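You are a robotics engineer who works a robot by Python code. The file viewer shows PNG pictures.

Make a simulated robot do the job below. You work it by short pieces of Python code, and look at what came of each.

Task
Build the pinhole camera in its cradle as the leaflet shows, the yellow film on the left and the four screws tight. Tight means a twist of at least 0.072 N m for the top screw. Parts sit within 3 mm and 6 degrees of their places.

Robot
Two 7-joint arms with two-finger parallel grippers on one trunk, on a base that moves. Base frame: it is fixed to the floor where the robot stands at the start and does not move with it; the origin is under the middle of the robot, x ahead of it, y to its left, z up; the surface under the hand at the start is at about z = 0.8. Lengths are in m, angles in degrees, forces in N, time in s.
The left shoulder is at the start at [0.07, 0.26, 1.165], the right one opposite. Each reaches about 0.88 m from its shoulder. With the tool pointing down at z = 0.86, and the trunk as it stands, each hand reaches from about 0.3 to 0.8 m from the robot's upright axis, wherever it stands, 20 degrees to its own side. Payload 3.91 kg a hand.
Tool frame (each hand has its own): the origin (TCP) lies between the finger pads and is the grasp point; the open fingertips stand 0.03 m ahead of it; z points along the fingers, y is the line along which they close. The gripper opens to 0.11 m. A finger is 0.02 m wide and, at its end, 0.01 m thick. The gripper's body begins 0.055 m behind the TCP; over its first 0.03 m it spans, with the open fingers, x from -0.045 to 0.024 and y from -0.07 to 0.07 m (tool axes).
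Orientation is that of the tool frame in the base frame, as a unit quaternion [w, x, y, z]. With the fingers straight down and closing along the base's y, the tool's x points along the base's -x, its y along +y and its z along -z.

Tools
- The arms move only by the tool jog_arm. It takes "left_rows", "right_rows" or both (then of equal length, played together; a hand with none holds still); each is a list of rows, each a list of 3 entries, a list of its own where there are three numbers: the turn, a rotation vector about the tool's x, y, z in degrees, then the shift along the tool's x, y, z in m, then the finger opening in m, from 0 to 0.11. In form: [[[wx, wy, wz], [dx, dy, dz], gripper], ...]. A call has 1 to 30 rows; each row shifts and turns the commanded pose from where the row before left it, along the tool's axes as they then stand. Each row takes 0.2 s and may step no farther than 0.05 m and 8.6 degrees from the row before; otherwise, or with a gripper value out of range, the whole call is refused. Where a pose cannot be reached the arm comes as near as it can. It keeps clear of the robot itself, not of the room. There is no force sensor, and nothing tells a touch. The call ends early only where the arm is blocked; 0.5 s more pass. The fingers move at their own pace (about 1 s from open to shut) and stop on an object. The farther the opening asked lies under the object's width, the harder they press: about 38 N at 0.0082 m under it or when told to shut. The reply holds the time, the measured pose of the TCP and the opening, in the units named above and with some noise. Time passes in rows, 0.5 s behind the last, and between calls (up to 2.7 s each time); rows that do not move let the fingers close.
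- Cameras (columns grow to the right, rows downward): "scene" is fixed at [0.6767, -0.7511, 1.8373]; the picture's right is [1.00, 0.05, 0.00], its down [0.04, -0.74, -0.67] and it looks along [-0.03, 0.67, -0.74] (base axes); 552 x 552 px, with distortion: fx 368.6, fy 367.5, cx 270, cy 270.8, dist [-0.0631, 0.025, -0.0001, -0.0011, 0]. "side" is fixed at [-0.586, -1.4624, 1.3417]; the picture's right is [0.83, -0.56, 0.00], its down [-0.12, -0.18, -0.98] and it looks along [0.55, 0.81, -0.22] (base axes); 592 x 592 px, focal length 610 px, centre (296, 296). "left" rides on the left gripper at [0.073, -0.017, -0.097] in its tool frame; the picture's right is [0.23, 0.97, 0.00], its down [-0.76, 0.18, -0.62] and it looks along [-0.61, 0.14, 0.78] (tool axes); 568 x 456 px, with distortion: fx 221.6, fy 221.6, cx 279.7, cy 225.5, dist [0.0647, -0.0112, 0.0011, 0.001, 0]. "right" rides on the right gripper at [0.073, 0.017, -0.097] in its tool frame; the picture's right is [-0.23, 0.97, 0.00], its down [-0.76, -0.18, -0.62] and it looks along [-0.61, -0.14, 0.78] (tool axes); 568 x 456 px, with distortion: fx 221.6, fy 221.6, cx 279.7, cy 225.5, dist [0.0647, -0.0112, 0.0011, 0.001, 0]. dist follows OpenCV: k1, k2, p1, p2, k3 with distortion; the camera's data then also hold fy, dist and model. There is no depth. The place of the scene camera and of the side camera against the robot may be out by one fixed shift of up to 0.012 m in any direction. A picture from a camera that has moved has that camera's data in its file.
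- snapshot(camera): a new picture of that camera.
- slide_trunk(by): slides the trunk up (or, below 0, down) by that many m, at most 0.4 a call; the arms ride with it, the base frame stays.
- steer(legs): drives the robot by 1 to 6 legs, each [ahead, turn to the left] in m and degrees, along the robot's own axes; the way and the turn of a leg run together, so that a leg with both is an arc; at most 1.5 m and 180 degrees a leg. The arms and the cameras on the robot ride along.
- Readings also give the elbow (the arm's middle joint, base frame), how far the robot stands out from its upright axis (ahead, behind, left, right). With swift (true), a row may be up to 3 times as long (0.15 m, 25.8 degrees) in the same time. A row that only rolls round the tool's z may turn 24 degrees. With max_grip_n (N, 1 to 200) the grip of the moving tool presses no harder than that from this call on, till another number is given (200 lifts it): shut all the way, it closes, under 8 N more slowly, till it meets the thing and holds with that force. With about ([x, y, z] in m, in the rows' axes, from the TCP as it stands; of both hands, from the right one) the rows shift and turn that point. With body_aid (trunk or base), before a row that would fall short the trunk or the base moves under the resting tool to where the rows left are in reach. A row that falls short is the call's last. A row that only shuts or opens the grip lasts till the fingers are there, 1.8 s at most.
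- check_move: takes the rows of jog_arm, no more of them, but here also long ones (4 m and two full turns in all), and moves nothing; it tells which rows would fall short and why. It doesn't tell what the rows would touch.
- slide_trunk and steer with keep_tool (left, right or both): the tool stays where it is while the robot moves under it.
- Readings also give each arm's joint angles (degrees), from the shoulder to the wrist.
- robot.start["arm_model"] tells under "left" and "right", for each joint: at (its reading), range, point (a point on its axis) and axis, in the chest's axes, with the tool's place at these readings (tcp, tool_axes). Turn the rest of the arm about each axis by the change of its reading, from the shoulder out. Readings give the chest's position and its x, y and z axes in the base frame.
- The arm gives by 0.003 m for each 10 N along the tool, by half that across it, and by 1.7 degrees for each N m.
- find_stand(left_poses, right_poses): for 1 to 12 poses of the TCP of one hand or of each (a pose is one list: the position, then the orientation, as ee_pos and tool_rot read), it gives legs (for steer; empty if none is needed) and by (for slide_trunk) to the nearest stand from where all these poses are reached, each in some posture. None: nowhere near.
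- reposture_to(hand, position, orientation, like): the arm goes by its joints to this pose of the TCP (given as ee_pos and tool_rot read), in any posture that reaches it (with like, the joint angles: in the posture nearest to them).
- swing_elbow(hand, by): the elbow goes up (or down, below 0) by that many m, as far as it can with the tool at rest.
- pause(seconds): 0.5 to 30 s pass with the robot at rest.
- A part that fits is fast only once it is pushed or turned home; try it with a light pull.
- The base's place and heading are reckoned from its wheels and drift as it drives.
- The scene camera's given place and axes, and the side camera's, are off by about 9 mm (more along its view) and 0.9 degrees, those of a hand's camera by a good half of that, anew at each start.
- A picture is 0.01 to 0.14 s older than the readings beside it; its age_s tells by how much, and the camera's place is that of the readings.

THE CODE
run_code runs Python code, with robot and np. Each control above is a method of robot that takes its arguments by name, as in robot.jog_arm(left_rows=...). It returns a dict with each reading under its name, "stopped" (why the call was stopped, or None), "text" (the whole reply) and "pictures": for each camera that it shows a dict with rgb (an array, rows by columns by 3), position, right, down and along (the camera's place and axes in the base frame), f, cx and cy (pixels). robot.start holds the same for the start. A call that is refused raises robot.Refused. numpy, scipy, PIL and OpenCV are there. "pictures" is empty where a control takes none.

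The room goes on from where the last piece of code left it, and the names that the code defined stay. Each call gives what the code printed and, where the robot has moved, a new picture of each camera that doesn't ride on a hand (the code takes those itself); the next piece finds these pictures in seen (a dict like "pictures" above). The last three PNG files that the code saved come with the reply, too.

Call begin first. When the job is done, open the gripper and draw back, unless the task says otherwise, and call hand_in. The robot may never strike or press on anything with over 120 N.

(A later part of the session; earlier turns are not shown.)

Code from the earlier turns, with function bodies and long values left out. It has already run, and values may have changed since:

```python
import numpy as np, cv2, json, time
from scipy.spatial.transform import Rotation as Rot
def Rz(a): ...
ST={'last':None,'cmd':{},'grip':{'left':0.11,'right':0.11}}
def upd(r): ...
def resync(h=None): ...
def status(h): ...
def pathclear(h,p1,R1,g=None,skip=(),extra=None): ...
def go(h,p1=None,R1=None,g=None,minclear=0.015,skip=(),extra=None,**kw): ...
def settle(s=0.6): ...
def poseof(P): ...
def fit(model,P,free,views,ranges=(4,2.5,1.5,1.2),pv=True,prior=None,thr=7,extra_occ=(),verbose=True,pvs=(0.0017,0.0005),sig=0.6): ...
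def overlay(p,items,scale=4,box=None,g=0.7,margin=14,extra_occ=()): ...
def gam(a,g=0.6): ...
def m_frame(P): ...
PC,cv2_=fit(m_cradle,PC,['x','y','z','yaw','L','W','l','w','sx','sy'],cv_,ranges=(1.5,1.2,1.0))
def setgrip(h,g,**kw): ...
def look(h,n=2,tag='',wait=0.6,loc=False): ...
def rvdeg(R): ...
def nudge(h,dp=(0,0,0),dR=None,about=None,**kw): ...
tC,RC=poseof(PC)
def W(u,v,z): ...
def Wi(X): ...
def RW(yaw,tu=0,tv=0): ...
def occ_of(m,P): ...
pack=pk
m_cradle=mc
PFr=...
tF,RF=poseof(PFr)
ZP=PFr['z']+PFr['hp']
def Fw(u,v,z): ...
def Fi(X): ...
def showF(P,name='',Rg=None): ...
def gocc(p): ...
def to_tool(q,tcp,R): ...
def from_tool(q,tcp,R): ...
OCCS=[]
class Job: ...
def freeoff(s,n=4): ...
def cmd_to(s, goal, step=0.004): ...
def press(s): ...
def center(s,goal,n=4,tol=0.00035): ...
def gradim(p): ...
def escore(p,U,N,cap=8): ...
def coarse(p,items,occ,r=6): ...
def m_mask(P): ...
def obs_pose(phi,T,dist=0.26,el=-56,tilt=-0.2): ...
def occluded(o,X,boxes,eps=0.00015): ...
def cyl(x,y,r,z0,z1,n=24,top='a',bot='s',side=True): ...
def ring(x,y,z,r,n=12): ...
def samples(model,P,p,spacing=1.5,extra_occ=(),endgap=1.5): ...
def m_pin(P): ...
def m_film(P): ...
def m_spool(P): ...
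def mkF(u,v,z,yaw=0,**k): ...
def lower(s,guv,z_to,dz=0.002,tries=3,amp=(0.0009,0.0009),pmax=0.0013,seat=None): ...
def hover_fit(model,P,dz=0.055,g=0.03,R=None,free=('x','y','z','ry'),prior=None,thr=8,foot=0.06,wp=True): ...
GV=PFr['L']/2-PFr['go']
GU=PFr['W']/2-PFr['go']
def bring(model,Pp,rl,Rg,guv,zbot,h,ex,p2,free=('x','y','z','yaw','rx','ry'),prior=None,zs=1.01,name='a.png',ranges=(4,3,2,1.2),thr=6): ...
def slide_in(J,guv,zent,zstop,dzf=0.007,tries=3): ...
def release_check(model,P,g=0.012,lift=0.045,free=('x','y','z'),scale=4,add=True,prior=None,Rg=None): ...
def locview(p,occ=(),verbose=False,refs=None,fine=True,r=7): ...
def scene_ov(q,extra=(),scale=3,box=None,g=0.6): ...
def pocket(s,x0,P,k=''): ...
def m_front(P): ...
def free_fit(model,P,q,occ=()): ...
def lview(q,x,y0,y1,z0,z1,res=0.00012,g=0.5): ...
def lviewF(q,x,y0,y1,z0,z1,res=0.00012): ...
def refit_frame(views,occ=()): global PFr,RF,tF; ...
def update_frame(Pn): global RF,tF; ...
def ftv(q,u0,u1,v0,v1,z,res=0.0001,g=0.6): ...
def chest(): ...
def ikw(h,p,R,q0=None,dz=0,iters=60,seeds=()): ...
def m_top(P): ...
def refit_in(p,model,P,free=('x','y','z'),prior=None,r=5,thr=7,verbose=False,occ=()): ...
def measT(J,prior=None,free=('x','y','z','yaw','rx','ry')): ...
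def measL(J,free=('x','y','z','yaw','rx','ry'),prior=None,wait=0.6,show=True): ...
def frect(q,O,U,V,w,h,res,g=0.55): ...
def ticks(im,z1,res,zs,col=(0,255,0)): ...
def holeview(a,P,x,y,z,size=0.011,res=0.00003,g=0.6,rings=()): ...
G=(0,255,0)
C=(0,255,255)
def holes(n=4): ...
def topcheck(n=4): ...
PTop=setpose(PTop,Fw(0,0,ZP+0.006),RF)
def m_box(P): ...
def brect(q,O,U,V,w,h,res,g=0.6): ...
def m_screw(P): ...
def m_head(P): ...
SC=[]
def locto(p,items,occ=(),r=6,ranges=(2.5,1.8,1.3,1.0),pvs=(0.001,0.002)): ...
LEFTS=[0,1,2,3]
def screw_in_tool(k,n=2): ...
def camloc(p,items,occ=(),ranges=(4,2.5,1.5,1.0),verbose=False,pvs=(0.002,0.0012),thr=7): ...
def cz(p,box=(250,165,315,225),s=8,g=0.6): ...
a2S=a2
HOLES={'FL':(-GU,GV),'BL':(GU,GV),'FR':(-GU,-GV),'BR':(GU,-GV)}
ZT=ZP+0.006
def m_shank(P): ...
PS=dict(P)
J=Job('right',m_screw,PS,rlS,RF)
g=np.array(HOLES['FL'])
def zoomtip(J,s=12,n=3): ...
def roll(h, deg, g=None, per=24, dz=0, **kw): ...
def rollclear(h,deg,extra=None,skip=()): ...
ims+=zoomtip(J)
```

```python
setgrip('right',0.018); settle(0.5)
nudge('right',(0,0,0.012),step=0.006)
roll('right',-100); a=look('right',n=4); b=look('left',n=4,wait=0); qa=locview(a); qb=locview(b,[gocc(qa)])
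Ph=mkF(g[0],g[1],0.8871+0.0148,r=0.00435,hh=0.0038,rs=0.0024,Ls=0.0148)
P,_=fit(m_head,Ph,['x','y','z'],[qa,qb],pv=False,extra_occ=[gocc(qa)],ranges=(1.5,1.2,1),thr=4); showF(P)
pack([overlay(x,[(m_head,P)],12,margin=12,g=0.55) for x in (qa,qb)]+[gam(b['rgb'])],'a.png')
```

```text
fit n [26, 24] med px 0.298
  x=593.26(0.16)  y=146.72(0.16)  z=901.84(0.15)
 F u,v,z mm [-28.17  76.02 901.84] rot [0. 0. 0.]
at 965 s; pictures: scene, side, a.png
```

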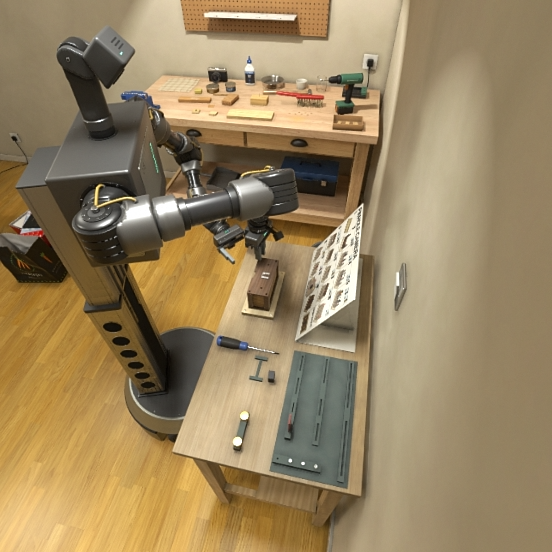

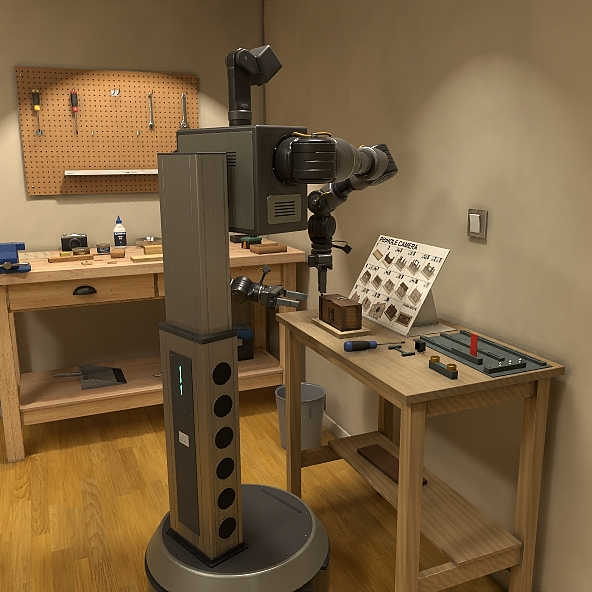

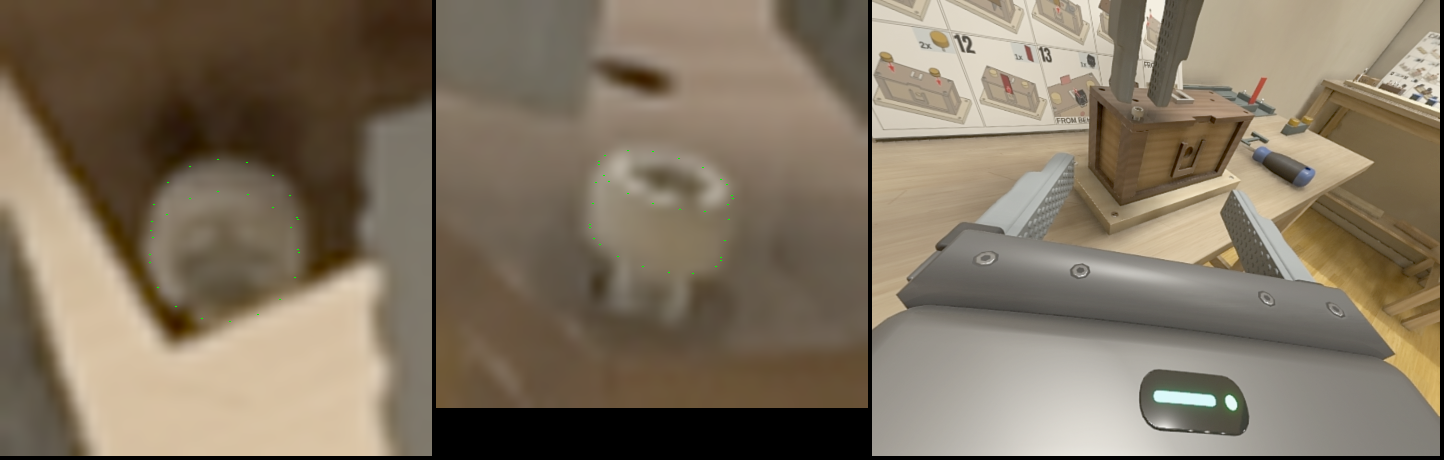

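```python
class Tip(Job):
    def __init__(s,h='right',pt=(0,-0.0002,0.03)):
        s.h=h; s.off=None; s.tp=np.array(pt,float); s.hist=[]
    def meas(s,show=True,name='',n=2):
        a=look(s.h,n=n,wait=0.5)
        if s.off is not None:
            pc,Rc=ST['cmd'][s.h]; a=from_tool(to_tool(a,a['tcp'],a['R']),0.5*(pc+s.off[0])+0.5*a['tcp'],a['R'])
        q=locview(a,[occ_of(m_head,P) for P in HEADS.values()]+s.occ(a)); s.q=q
        pc,Rc=ST['cmd'][s.h]; s.off=(q['tcp']-pc,); s.hist.append(s.off[0]@RF)
        s.e=Fi(q['tcp']+q['R']@s.tp); z=q['R'][:,2]@RF; s.r=np.degrees(np.array([z[1],-z[0],0]))
        if show: print(name,'pt',(s.e*1000).round(2),'tilt',s.r[:2].round(2),'vis-cmd',(s.off[0]@RF*1000).round(2),'sc',round(q['score'],2),'J7',ST['last'][s.h+'_joint angles'][6])
        return s.e
    def occ(s,a): return []
def servo(T,goal,n=4,tol=0.0004,tolz=0.0007,show=False):
    goal=np.array(goal)
    for k in range(n):
        d=T.e-goal
        if np.hypot(d[0],d[1])<tol and abs(d[2])<tolz: break
        if np.linalg.norm(d)>0.005: T.hist=T.hist[-1:]
        freeoff(T,3); cmd_to(T,goal,step=0.006); T.meas(show=show)
    freeoff(T,3); return T.e-goal
HEADS={'FL':P}
def j7(h='right'): return ST['last'][h+'_joint angles'][6]
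def headz(name,n=3,qa=None,pic=None):
    a=look('right',n=n) if qa is None else None; b=look('left',n=n,wait=0)
    qa=locview(a) if qa is None else qa; qb=locview(b,[gocc(qa)])
    P,_=fit(m_head,HEADS[name],['x','y','z'],[qa,qb],pv=False,extra_occ=[gocc(qa)],ranges=(2,1.5,1.2,1),thr=4,verbose=False); HEADS[name]=P
    print(name,'head',(Fi(poseof(P)[0])*1000).round(2))
    return [overlay(x,[(m_head,P)],10,margin=12,g=0.55) for x in (qa,qb)]
T=Tip()
roll('right',-150-j7()); T.meas()
print(servo(T,np.r_[g,HEADS['FL']['z']-0.0042],show=True))
o=setgrip('right',0.0,max_grip_n=20); print(o); T.meas()
nudge('right',(0,0,-0.001),step=0.001)
roll('right',150); T.meas(); roll('right',150); T.meas()
setgrip('right',0.018); nudge('right',(0,0,0.012),step=0.006); roll('right',-100)
pack(headz('FL'),'a.png')
```

```text
pt [-28.7   77.08 910.31] tilt [ 0.14 -0.12] vis-cmd [ 0.06  3.67 -1.24] sc 0.7 J7 -148.8
 pt [-29.03  75.93 897.51] tilt [ 0.07 -0.05] vis-cmd [-0.61  3.53 -1.36] sc 0.73 J7 -149.5
 pt [-28.03  76.31 897.48] tilt [ 0.09 -0.04] vis-cmd [ 0.02  3.8  -1.46] sc 0.71 J7 -149.7
[ 0.0003  0.0002 -0.0002]
0.0077
 pt [-27.27  76.   896.6 ] tilt [-0.08 -0.06] vis-cmd [ 0.77  3.57 -2.34] sc 0.71 J7 -149.6
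 pt [-29.11  75.62 896.36] tilt [ 0.2  -0.09] vis-cmd [-0.95  2.68 -1.58] sc 0.7 J7 -6.3
 pt [-27.96  76.81 896.08] tilt [-0.12 -0.6 ] vis-cmd [-0.36  4.29 -1.86] sc 0.74 J7 143.9
FL head [-28.05  75.85 901.28]
at 980 s; pictures: scene, side, a.png
```

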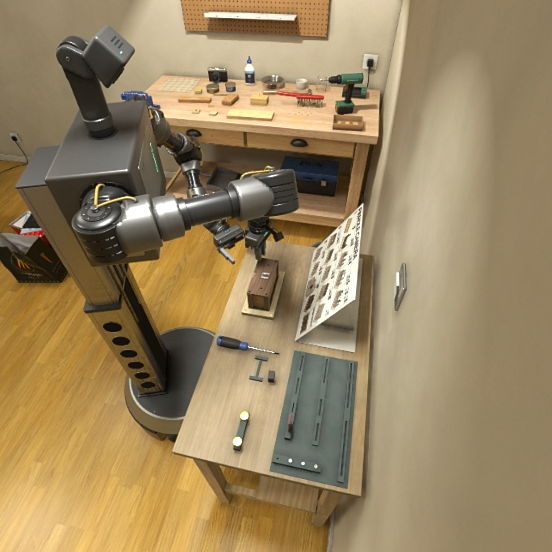

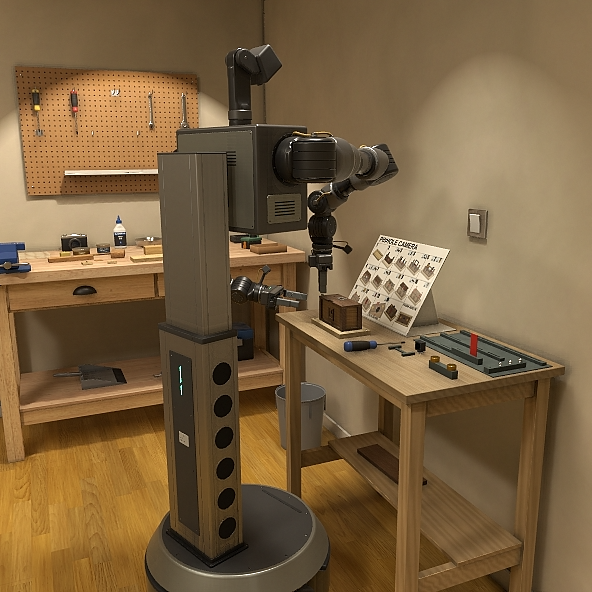

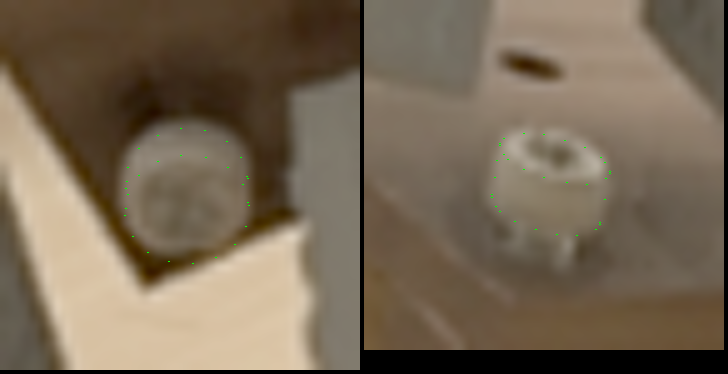

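```python
def to_rack():
    p0,R0=ST['cmd']['right']
    go('right',[p0[0],p0[1],0.985],quiet=True,minclear=-1,step=0.03)
    p0,R0=ST['cmd']['right']
    if Wi(p0)[1]>-0.03: go('right',Fw(0,-0.04,0.99),quiet=True,minclear=0.005)
    yaw=np.degrees(np.arctan2(*( (R0@RW(0).T@RC)[:,0]@RC)[[1,0]]))
    d=(yaw-90)%360
    # clockwise roll to RW(90), unless the wrist would run out
    if j7()+d>165: d-=360
    if abs(d)>3: roll('right',d)
    go('right',W(0.1,-0.28,0.99),RW(90),g=0.02,quiet=True)
def pick_screw(k):
    t0=poseof(SC[k])[0]
    go('right',[t0[0],t0[1],0.96],RW(90),g=0.02,quiet=True)
    go('right',t0+[0,0,0.044],quiet=True,minclear=0.003,step=0.025)
    goal=np.array([0,-0.0002,0.0254]); q,d,items=screw_in_tool(k)
    nudge('right',q['R']@(d-goal-[0,0,0.005]),step=0.005); q,d,items=screw_in_tool(k)
    for i in range(3):
        nudge('right',q['R']@((d-goal)*(1 if i==0 else 0.7)),step=0.003); q,d,items=screw_in_tool(k)
        if np.abs(d-goal).max()<0.0006: break
    setgrip('right',0.013); o=setgrip('right',0.0,max_grip_n=20); print('open',o)
    q1,d1,items=screw_in_tool(k)
    nudge('right',(0,0,0.009),step=0.003); nudge('right',(0,0,0.021),step=0.007); a2=look('right',n=4); print(a2['open'])
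    LEFTS.remove(k); d1[1]=-0.00025
    return d1,a2,q1
to_rack(); d1,a2,q1=pick_screw(1)
p0=ST['cmd']['right'][0]; go('right',[p0[0],p0[1],0.96],quiet=True,step=0.03); go('right',W(0.1,-0.28,0.99),quiet=True)
go('right',Fw(0.017,-0.005,0.99),quiet=True); go('right',Fw(0.017,-0.005,0.96),quiet=True)
a,Pa,ims=topcheck()
pack([cz(q1,s=6),cz(a2,s=6),cz(a2S,s=6)]+ims[:2],'a.png',W=1200)
```

```text
head in tool [ 0.24 -0.22 41.65] score 0.57 310 vis-cmd [-0.1  0.3 -2.4]
head in tool [ 0.96 -1.25 30.53] score 0.55 303 vis-cmd [-0.9  1.4 -2.2]
head in tool [-0.43 -0.37 25.34] score 0.53 270 vis-cmd [-1.1  1.  -2.3]
open 0.008
head in tool [-0.75  0.03 25.01] score 0.53 261 vis-cmd [-0.8  0.6 -2.6]
0.008
[ -2.2921  -1.299  894.8341]
at 1005 s; pictures: scene, side, a.png
```

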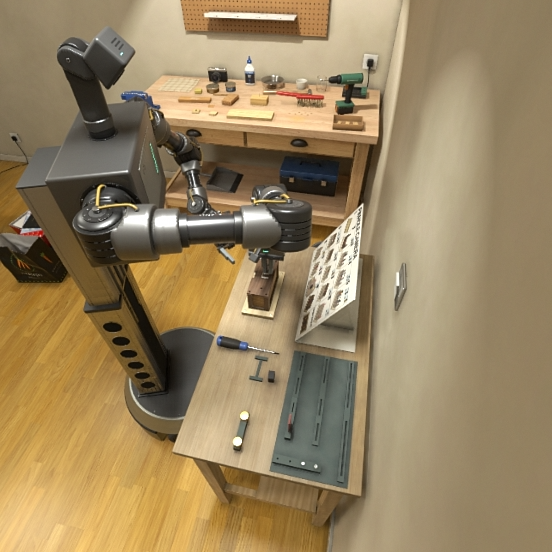

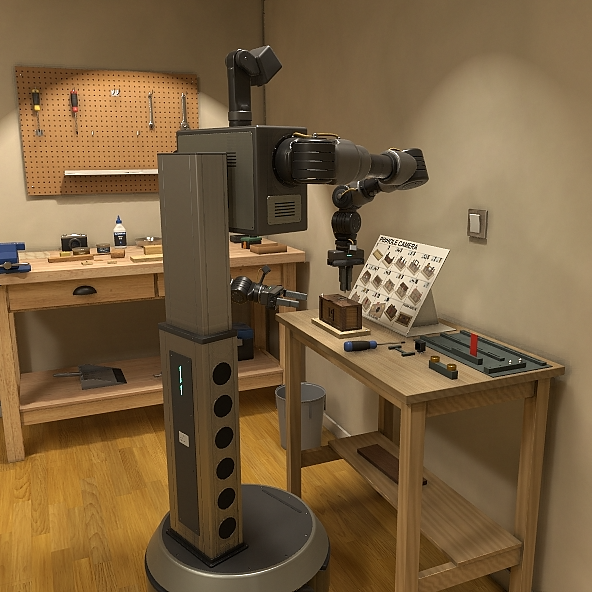

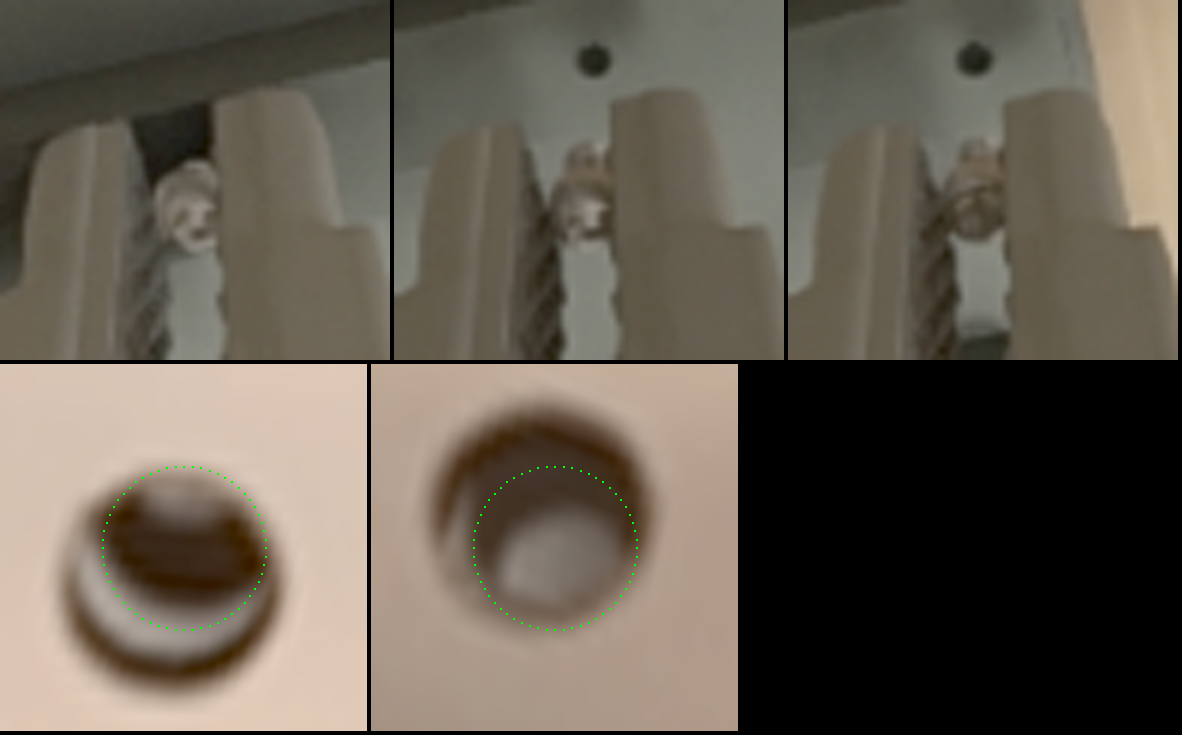

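```python
def start_screw(name,d1,off=(0,0),turn=True):
    g=np.array(HOLES[name]); rl=(d1.copy(),RW(90).T@RC)
    p0,R0=ST['cmd']['right']
    go('right',Fw(g[0],g[1]-0.002,ZT+0.0402+0.02),quiet=True,minclear=0.005,step=0.03)
    dg=-150-j7(); c=rollclear('right',dg,skip=('frame',)); print('roll',dg,c)
    assert c[0]>0.012
    roll('right',dg)
    Rg=ST['cmd']['right'][1]@rl[1]; yaw=np.degrees(np.arctan2(Rg[1,0],Rg[0,0])); Rg=Rz(yaw)
    J=Job('right',m_screw,PS,rl,Rg); J.pt=np.array([0,0,-PS['Ls']]); J.meas()
    center(J,np.r_[g,ZT+0.002],5,tol=0.0004); ims=zoomtip(J)
    return J,g,ims
PS['rs']=0.0024
J,g,ims=start_screw('BR',d1); pack(ims,'a.png')
```

```text
roll -267.3 (0.11278242952528128, 'cradle')
 pt [ 30.61 -77.   913.57] rot [-0.42  0.52 -0.09] vis-cmd [ 1.91  1.67 -1.4 ]
 pt [ 27.44 -76.83 896.19] rot [0.37 0.1  0.42] vis-cmd [ 1.09  0.69 -1.79]
 pt [ 29.02 -75.93 896.97] rot [-0.15 -0.02 -0.1 ] vis-cmd [ 1.78  0.97 -1.41]
 pt [ 28.02 -76.12 896.7 ] rot [-0.13  0.01 -0.09] vis-cmd [ 1.49  0.94 -1.3 ]
at 1013 s; pictures: scene, side, a.png
```

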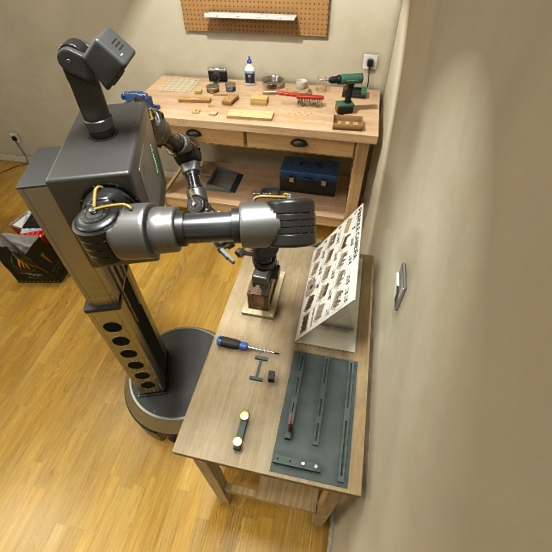

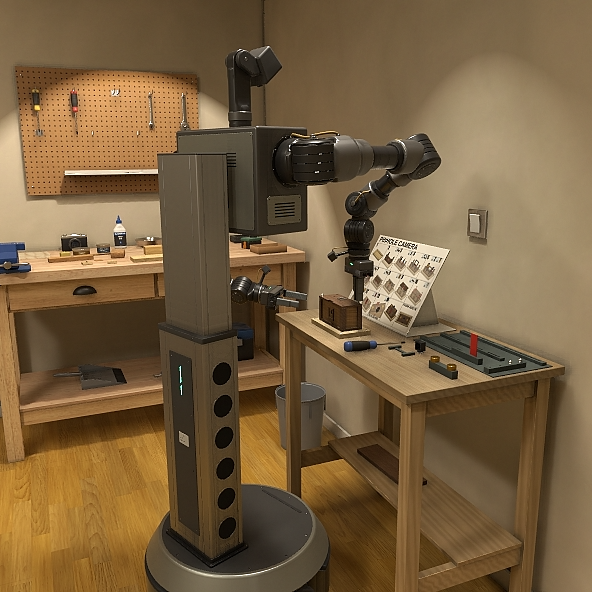

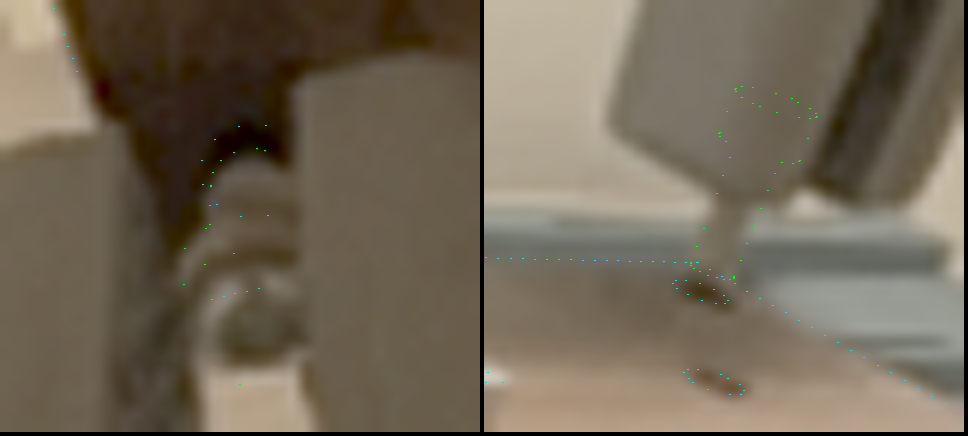

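```python
def sink(J,g,off=(0,0)):
    go_=g+np.array(off)
    cmd_to(J,np.r_[g+0.3*np.array(off),ZT-0.001]); J.meas(); 
    if press(J)>0.0009: print('blocked at the plate'); return False
    freeoff(J,4); cmd_to(J,np.r_[go_,ZT-0.004]); J.meas()
    if J.e[2]>ZT-0.002: print('blocked at the plate'); return False
    freeoff(J,4)
    if np.abs(J.e[:2]-go_).max()>0.0005: cmd_to(J,np.r_[go_,ZT-0.0045]); J.meas(); freeoff(J,4)
    cmd_to(J,np.r_[go_,ZP-0.0019]); J.meas(); print('press',press(J))
    return True
ok=sink(J,g,(0.0007,-0.0001))
pack(zoomtip(J),'a.png')
```

```text
pt [ 28.3  -75.85 893.62] rot [-0.14 -0.32 -0.37] vis-cmd [ 1.17  1.25 -1.32]
 pt [ 27.48 -76.75 890.45] rot [-0.17 -0.67 -0.61] vis-cmd [-0.3   0.54 -1.48]
 pt [ 27.49 -76.71 890.52] rot [-0.19 -0.67 -0.62] vis-cmd [-0.5   0.43 -0.94]
 pt [ 27.26 -76.67 888.72] rot [-0.23 -0.7  -0.62] vis-cmd [-1.33  0.35  0.78]
press 0.002037097707270008
at 1017 s; pictures: scene, side, a.png
```

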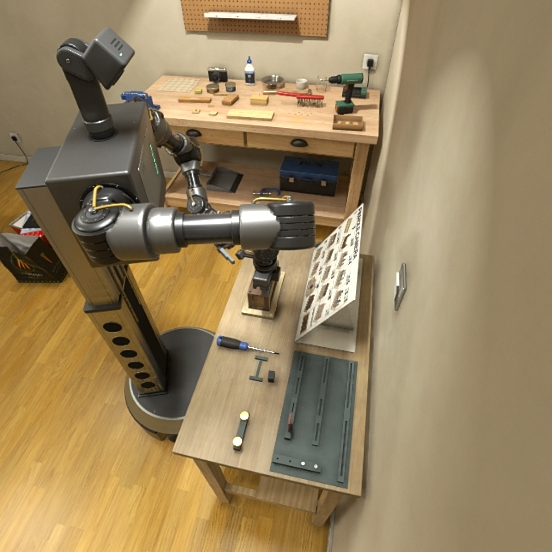

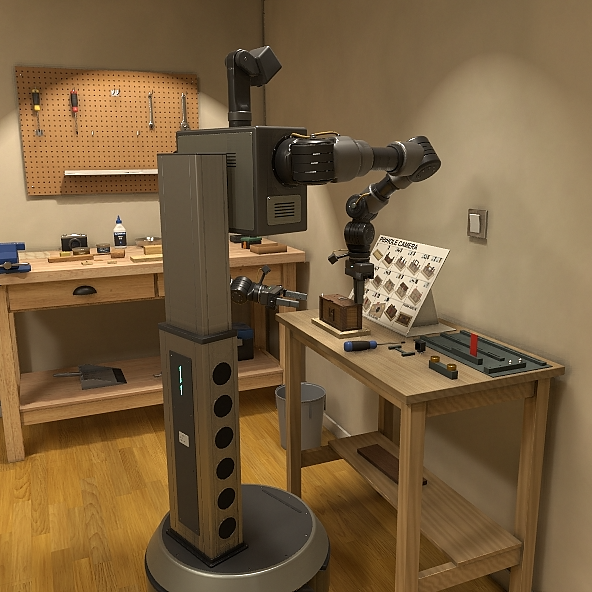

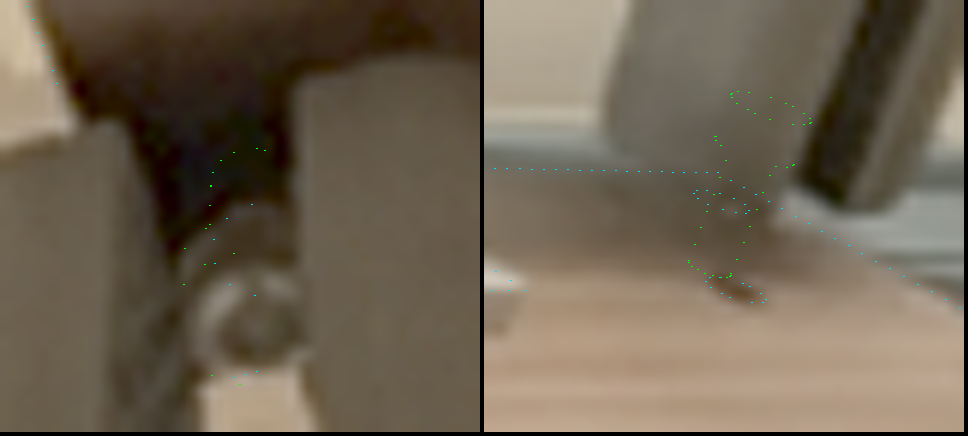

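```python
def platestate(qa=None,n=4,show=True):
    b=look('left',n=n,wait=0); oc=[occ_of(m_top,PTop)]+([gocc(qa)] if qa is not None else [])
    qb=locview(b,oc,refs=[(m_frame,PFr)])
    P,_=fit(m_top,PTop,['x','y','yaw'],[qb],pv=False,ranges=(2,1.5,1),extra_occ=oc[1:]+[occ_of(m_head,H) for H in HEADS.values()],verbose=False)
    t,R=poseof(P); print('plate vs frame',(Fi(t)*1000).round(2)[:2],'yaw',round(P['yaw']-PFr['yaw'],2),'holes',{k:((Fi(t+R@np.r_[v,0])[:2]-v)*1000).round(2).tolist() for k,v in HOLES.items()})
    C,_=fit(m_cradle,PC,['x','y','yaw'],[qb],pv=False,ranges=(2,1.5,1),extra_occ=oc+[occ_of(m_frame,PFr)]+[occ_of(*o) for o in OCCS],verbose=False)
    print('cradle vs frame',((poseof(C)[0]-tC)@RF*1000).round(2),round(C['yaw']-PC['yaw'],2))
    return qb,P
qb,P=platestate(J.q)
a=look('right',n=4); q=locto(a,[(m_top,PTop)],[occ_of(m_screw,J.Pm)],pvs=(0.003,0.003)); Pm=J.pose(q); t,R=poseof(Pm); print('screw vs plate',Fi(t+R@J.pt)*1000,rvdeg(R@J.Rg.T)@RF,q['score'])
pack([overlay(q,[(m_top,PTop),(m_cradle,PC)],3),overlay(qb,[(m_top,P),(m_cradle,PC)],4)],'a.png')
```

```text
plate vs frame [ 0.74 -0.16] yaw 0.38 holes {'FL': [0.23, -0.35], 'BL': [0.23, 0.03], 'FR': [1.24, -0.35], 'BR': [1.24, 0.03]}
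cradle vs frame [-0.41  1.23  0.  ] -0.1
screw vs plate [ 27.2671 -76.671  888.6388] [-0.1691 -0.7188 -0.6127] 0.7922918838739319
at 1018 s; pictures: scene, side, a.png
```

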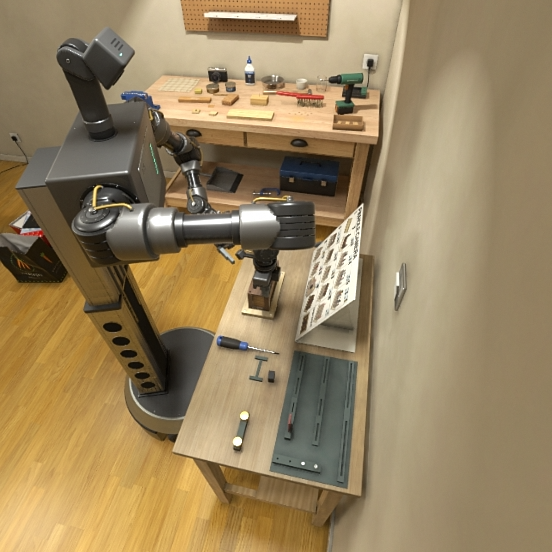

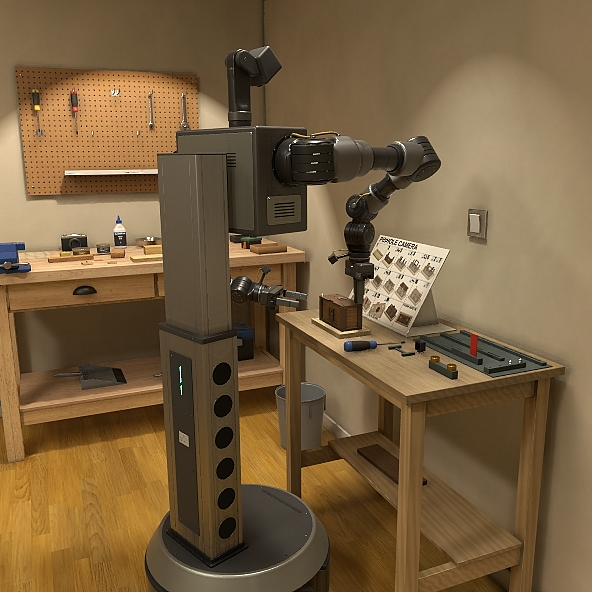

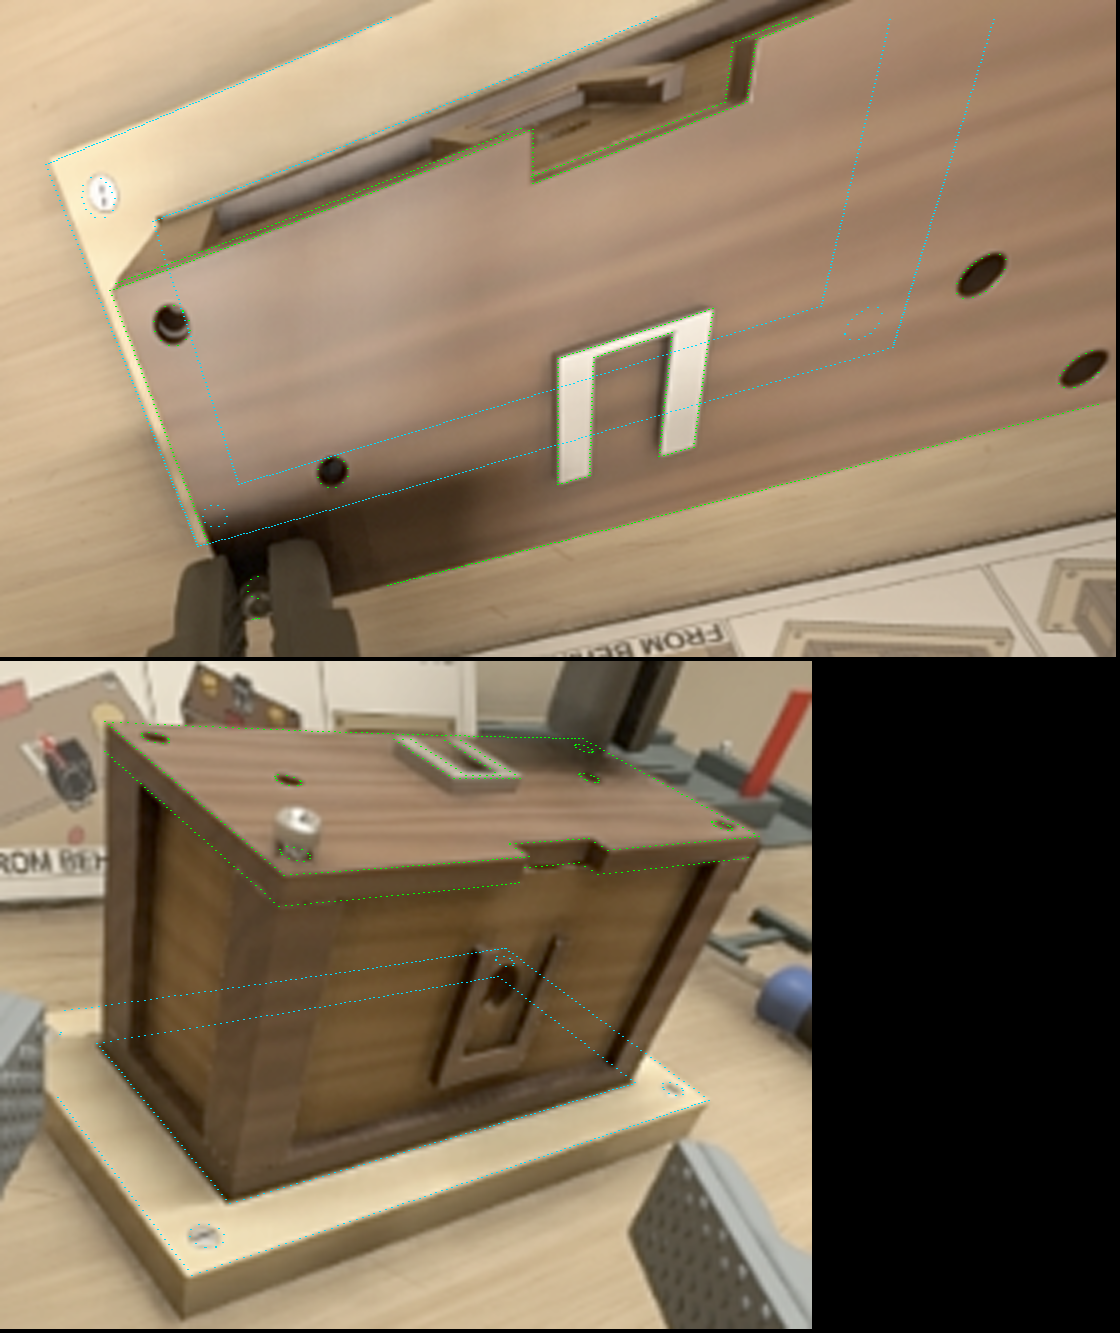

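```python
a=look('right',n=8); q=locto(a,[(m_top,PTop)],[occ_of(m_screw,J.Pm)],pvs=(0.003,0.003)); print(Fi(q['position']))
ims=[holeview(q,PTop,-GU,-GV,0,rings=[(0,0,0.00315,C)]),holeview(q,PTop,-GU,-GV,-0.006,rings=[(0,0,0.00245,G)]),holeview(q,PTop,GU,-GV,0,size=0.016,res=0.00004,rings=[(0,0,0.00315,C)]),holeview(q,PTop,GU,-GV,J.t[2]-ZT,size=0.016,res=0.00004,rings=[(0,0,0.00435,C)])]
pack(ims,'a.png',W=1600); status('right')
print('readings tilt',rvdeg(a['R']@Rz(np.degrees(np.arctan2(-a['R'][1,0],-a['R'][0,0]))).T@np.eye(3)@np.eye(3)).round(2) if 0 else np.degrees(a['R'][:,2]@RF).round(2), 'vision',np.degrees(q['R'][:,2]@RF).round(2),'cmd',np.degrees(ST['cmd']['right'][1][:,2]@RF).round(2))
```

```text
[-0.0523 -0.054   1.0271]
right t 1018.2 pos [ 0.6212 -0.0117  0.9305] err mm [0.3 1.6 2.8] rot err [-0.2   0.3   0.36] open 0.008 J [93.4, 9.8, -129.3, 113.2, -52.8, -11.4, -148.3] stop None
readings tilt [  0.29  -0.07 -57.29] vision [  0.72  -0.18 -57.29] cmd [  0.62   0.04 -57.29]
at 1018 s; pictures: scene, side, a.png
```

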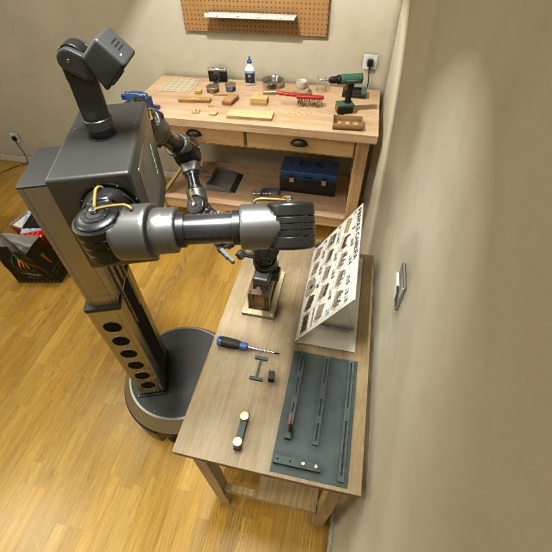

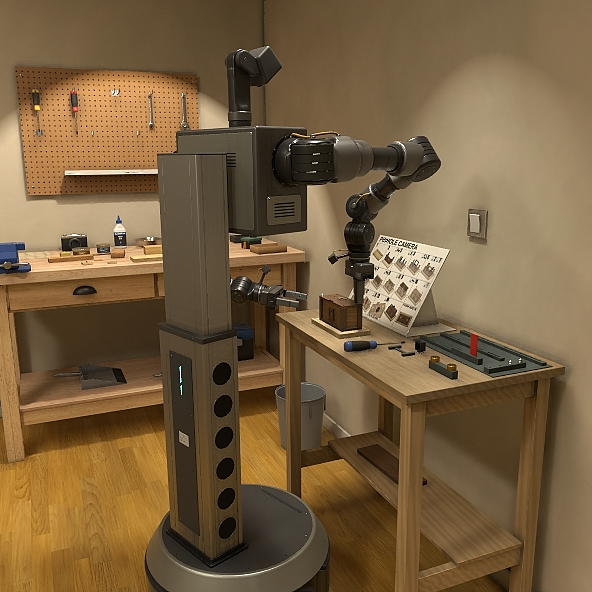

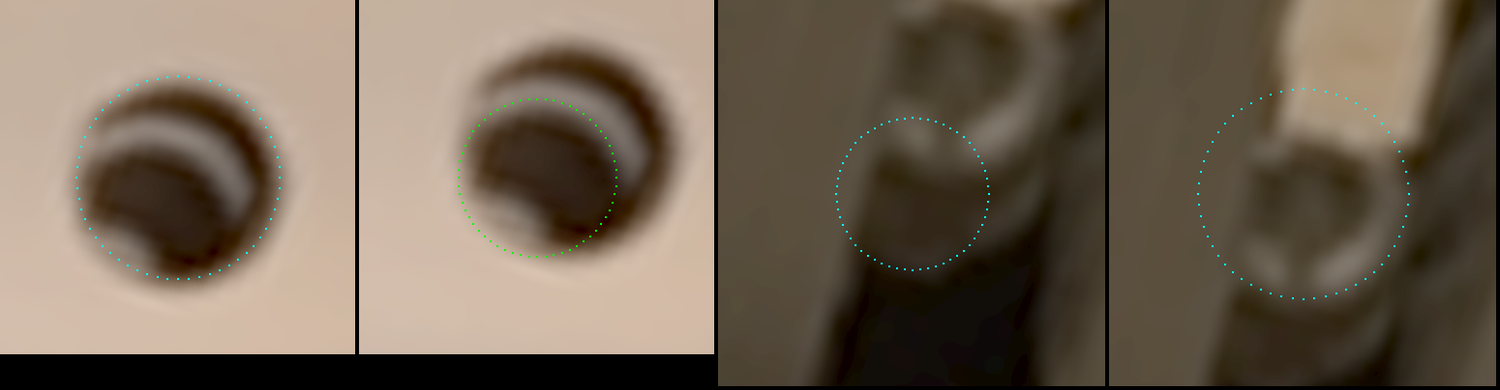

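```python
nudge('right',RF@np.array([-0.0003,0.0005,0.0032]),step=0.002); J.hist=[]; J.meas()
gg=g+np.array([-0.0005,0.0])
for k in range(3):
    if np.abs(J.e[:2]-gg).max()<0.00035: break
    freeoff(J,2); cmd_to(J,np.r_[gg,ZP+0.0012]); J.meas()
freeoff(J,2); cmd_to(J,np.r_[gg,ZP-0.0019]); J.meas(); print('press',press(J))
```

```text
pt [ 27.28 -76.64 888.63] rot [-0.08 -0.65 -0.74] vis-cmd [-0.97 -0.22 -2.51]
 pt [ 27.32 -76.62 888.67] rot [ 0.01 -0.8  -0.74] vis-cmd [-1.58 -0.79 -3.62]
 pt [ 28.4  -75.91 891.01] rot [ 0.17 -0.71 -0.54] vis-cmd [-0.64 -0.43 -1.84]
 pt [ 28.23 -75.8  890.89] rot [ 0.16 -0.68 -0.51] vis-cmd [-0.68 -0.29 -1.63]
 pt [ 27.5  -76.48 888.  ] rot [ 0.27 -1.02 -0.19] vis-cmd [-1.22 -0.82 -0.42]
press 0.00130988066976917
at 1023 s; pictures: scene, side
```

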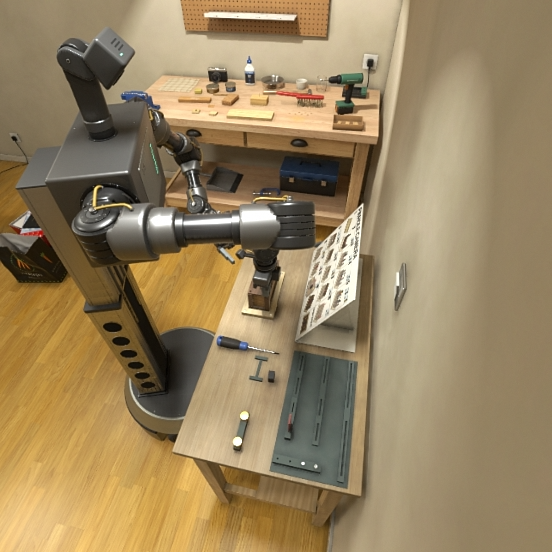

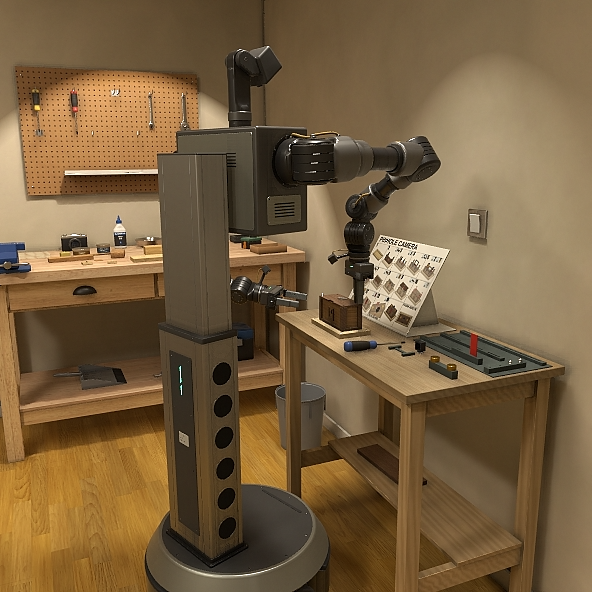

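```python
dR=Rot.from_rotvec(RF@np.array([-0.1,0.6,0]),degrees=True).as_matrix()
nudge('right',(0,0,0),dR,about=Fw(*J.e)-J.off[0]); J.meas()
for k in range(5):
    roll('right',58); J.meas(); print('    press %.2f'%(press(J)*1000),j7(),ST['last']['right_opening'],round(J.q['score'],2))
pack(zoomtip(J),'a.png',W=1000)
```

```text
pt [ 27.48 -76.47 888.  ] rot [ 0.15 -0.57 -0.14] vis-cmd [-1.35 -0.79 -0.43]
 pt [ 27.36 -76.56 888.64] rot [  0.33  -0.45 -58.21] vis-cmd [-0.85 -0.34  0.22]
    press 1.96 -93.4 0.008 0.74
 pt [ 27.95 -76.47 888.27] rot [   0.22   -0.26 -116.28] vis-cmd [ 0.64 -0.39 -0.15]
    press 1.58 -35.6 0.008 0.76
 pt [ 27.94 -76.66 887.44] rot [   0.57   -0.15 -174.12] vis-cmd [ 0.75 -1.32 -0.97]
    press 0.76 21.2 0.008 0.71
 pt [ 28.89 -77.52 888.47] rot [  0.25  -0.11 127.52] vis-cmd [ 1.52 -2.9   0.05]
    press 1.78 80.4 0.008 0.71
 pt [ 27.68 -77.15 887.54] rot [-0.15 -0.42 69.59] vis-cmd [-0.81 -2.33 -0.88]
    press 0.85 137.6 0.008 0.7
at 1032 s; pictures: scene, side, a.png
```

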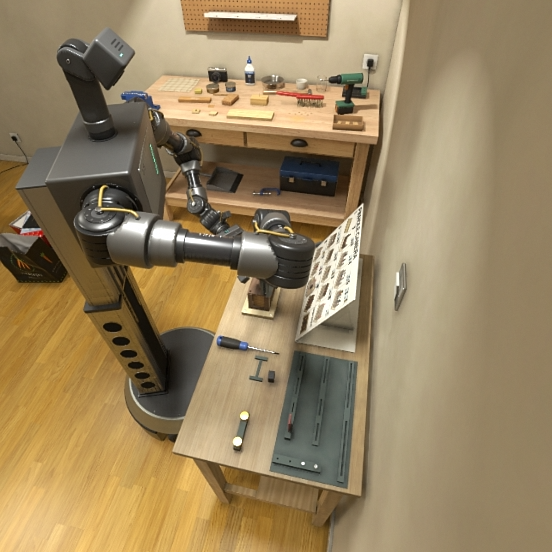

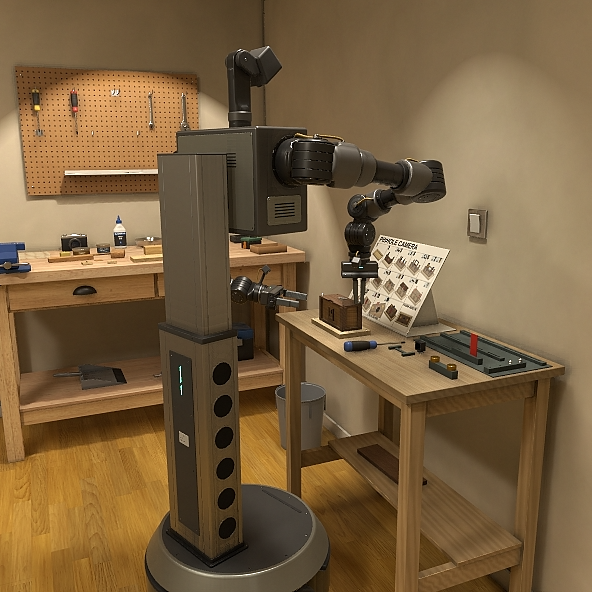

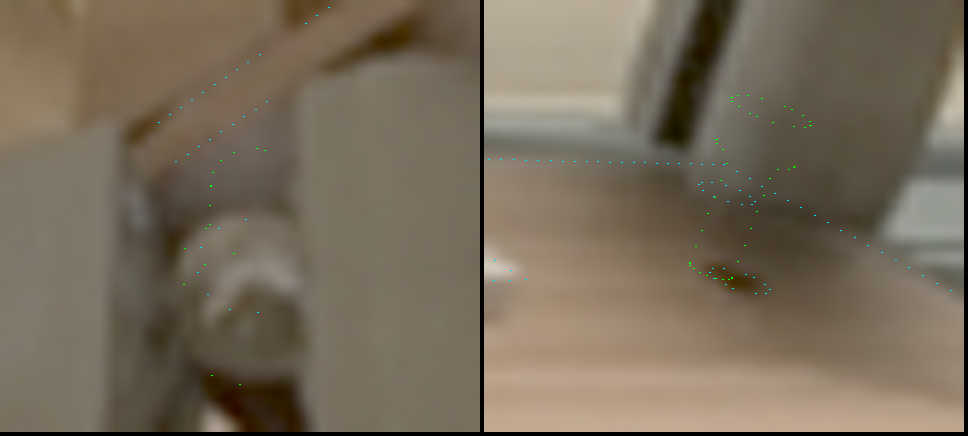

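```python
setgrip('right',0.018); settle(0.5)
nudge('right',(0,0,0.012),step=0.006); roll('right',-200)
HEADS['BR']=mkF(g[0],g[1],0.902,r=0.00435,hh=0.0038,rs=0.0024,Ls=0.0148)
a=look('right',n=4); qa=locview(a); ims=headz('BR',qa=qa)
qb,P=platestate(qa)
pack(ims+[overlay(qa,[(m_top,PTop)],3)],'a.png')
```

```text
BR head [ 27.83 -76.63 901.65]
plate vs frame [1.27 0.26] yaw 0.09 holes {'FL': [1.15, 0.21], 'BL': [1.15, 0.3], 'FR': [1.38, 0.21], 'BR': [1.38, 0.3]}
cradle vs frame [-0.33 -0.12  0.  ] 0.13
at 1037 s; pictures: scene, side, a.png
```

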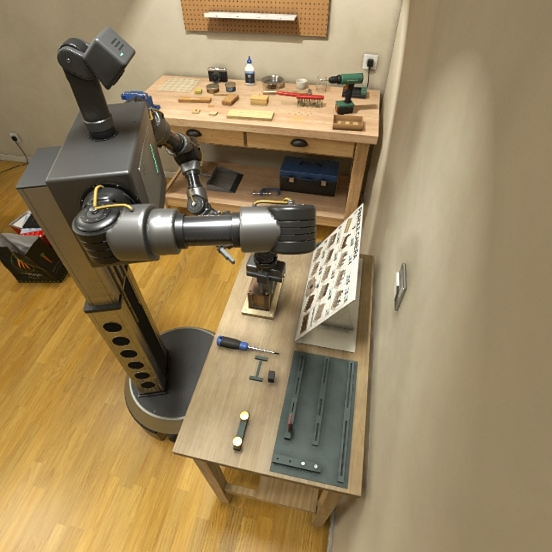

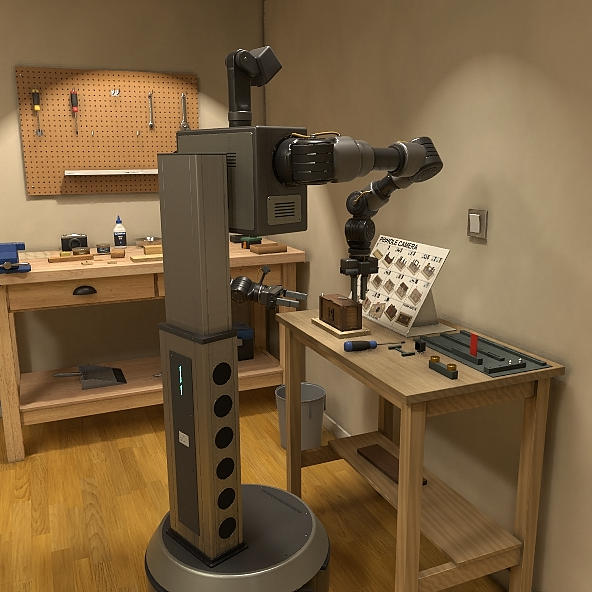

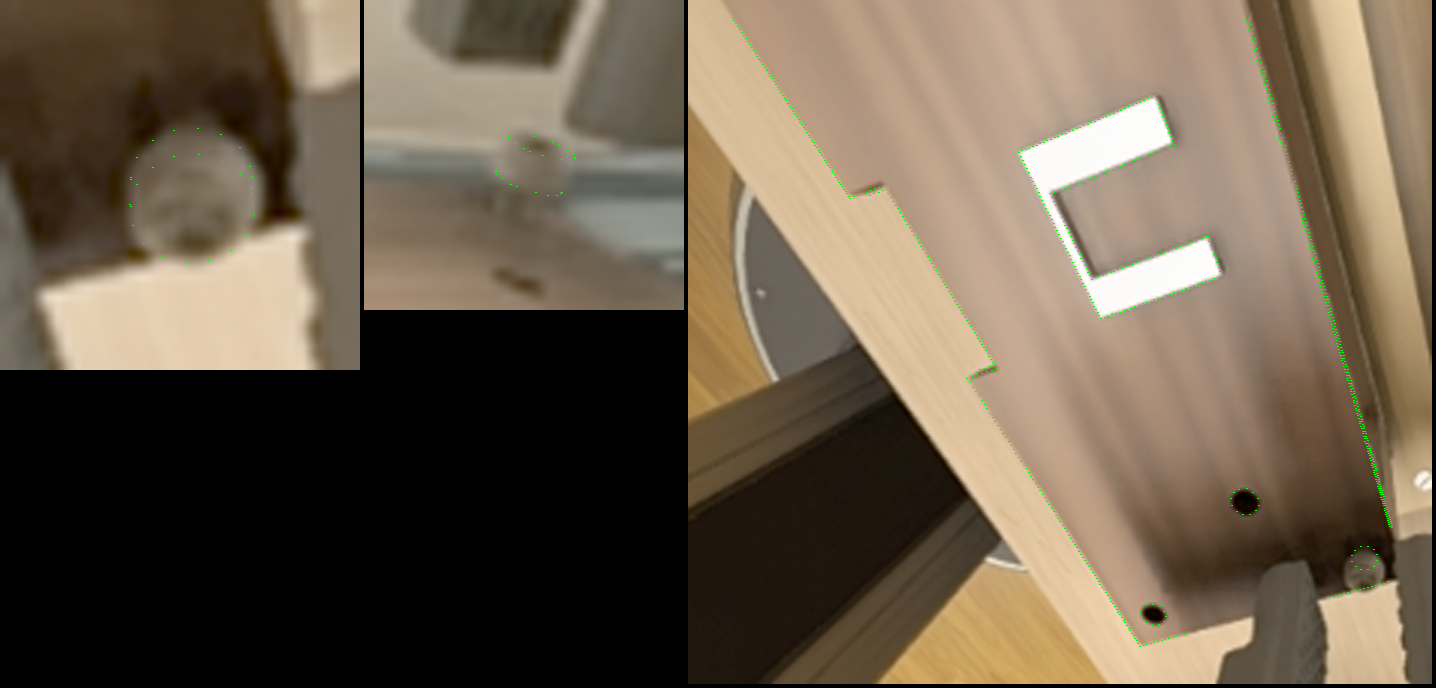

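```python
def start_screw(name,d1):
    g=np.array(HOLES[name]); rl=(d1.copy(),RW(90).T@RC)
    Rv=Rot.from_rotvec(RF@np.array([0,-0.3,0]),degrees=True).as_matrix()@RW(90)
    go('right',Fw(g[0],g[1]-0.002,0.99),Rv,quiet=True,minclear=0.005)
    go('right',Fw(g[0],g[1]-0.002,ZT+0.0402+0.02),Rv,quiet=True,minclear=0.005,step=0.03)
    dg=-150-j7(); c=rollclear('right',dg,skip=('frame',)); print('roll',dg,c)
    assert c[0]>0.012
    roll('right',dg)
    Rg=ST['cmd']['right'][1]@rl[1]; yaw=np.degrees(np.arctan2(Rg[1,0],Rg[0,0])); Rg=Rz(yaw)
    J=Job('right',m_screw,PS,rl,Rg); J.pt=np.array([0,0,-PS['Ls']]); J.meas()
    servo(J,np.r_[g,ZT+0.002],6,tol=0.00045,show=True); ims=zoomtip(J)
    return J,g,ims
def back_with_screw():
    p0=ST['cmd']['right'][0]; go('right',[p0[0],p0[1],0.96],quiet=True,step=0.03); go('right',W(0.1,-0.28,0.99),quiet=True)
to_rack(); d1,a2,q1=pick_screw(2); back_with_screw()
J,g,ims=start_screw('BL',d1)
ims+=headz('FL',qa=J.q)
pack([cz(a2,s=6)]+ims,'a.png')
```

```text
head in tool [ 0.09 -0.26 41.41] score 0.61 300 vis-cmd [-0.2  0.3 -2.6]
head in tool [ 0.59  0.09 30.4 ] score 0.57 291 vis-cmd [ 0.2  0.8 -2.6]
head in tool [ 0.09 -0.53 25.81] score 0.58 265 vis-cmd [-0.1  0.9 -2.2]
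open 0.0082
head in tool [-0.07 -0.22 26.4 ] score 0.58 254 vis-cmd [ 0.2  0.7 -1.6]
0.0081
roll -262.7 (0.08406482265428611, 'other')
 pt [ 26.87  76.72 913.23] rot [ 0.27 -0.64 -0.05] vis-cmd [-1.96  2.68 -0.35]
 pt [ 27.44  75.55 896.64] rot [ 0.23 -0.64 -0.06] vis-cmd [-2.84  2.16 -0.3 ]
 pt [ 28.55  76.05 896.55] rot [ 0.22 -0.75 -0.11] vis-cmd [-2.25  2.37 -0.36]
FL head [-28.23  76.09 901.  ]
at 1068 s; pictures: scene, side, a.png
```

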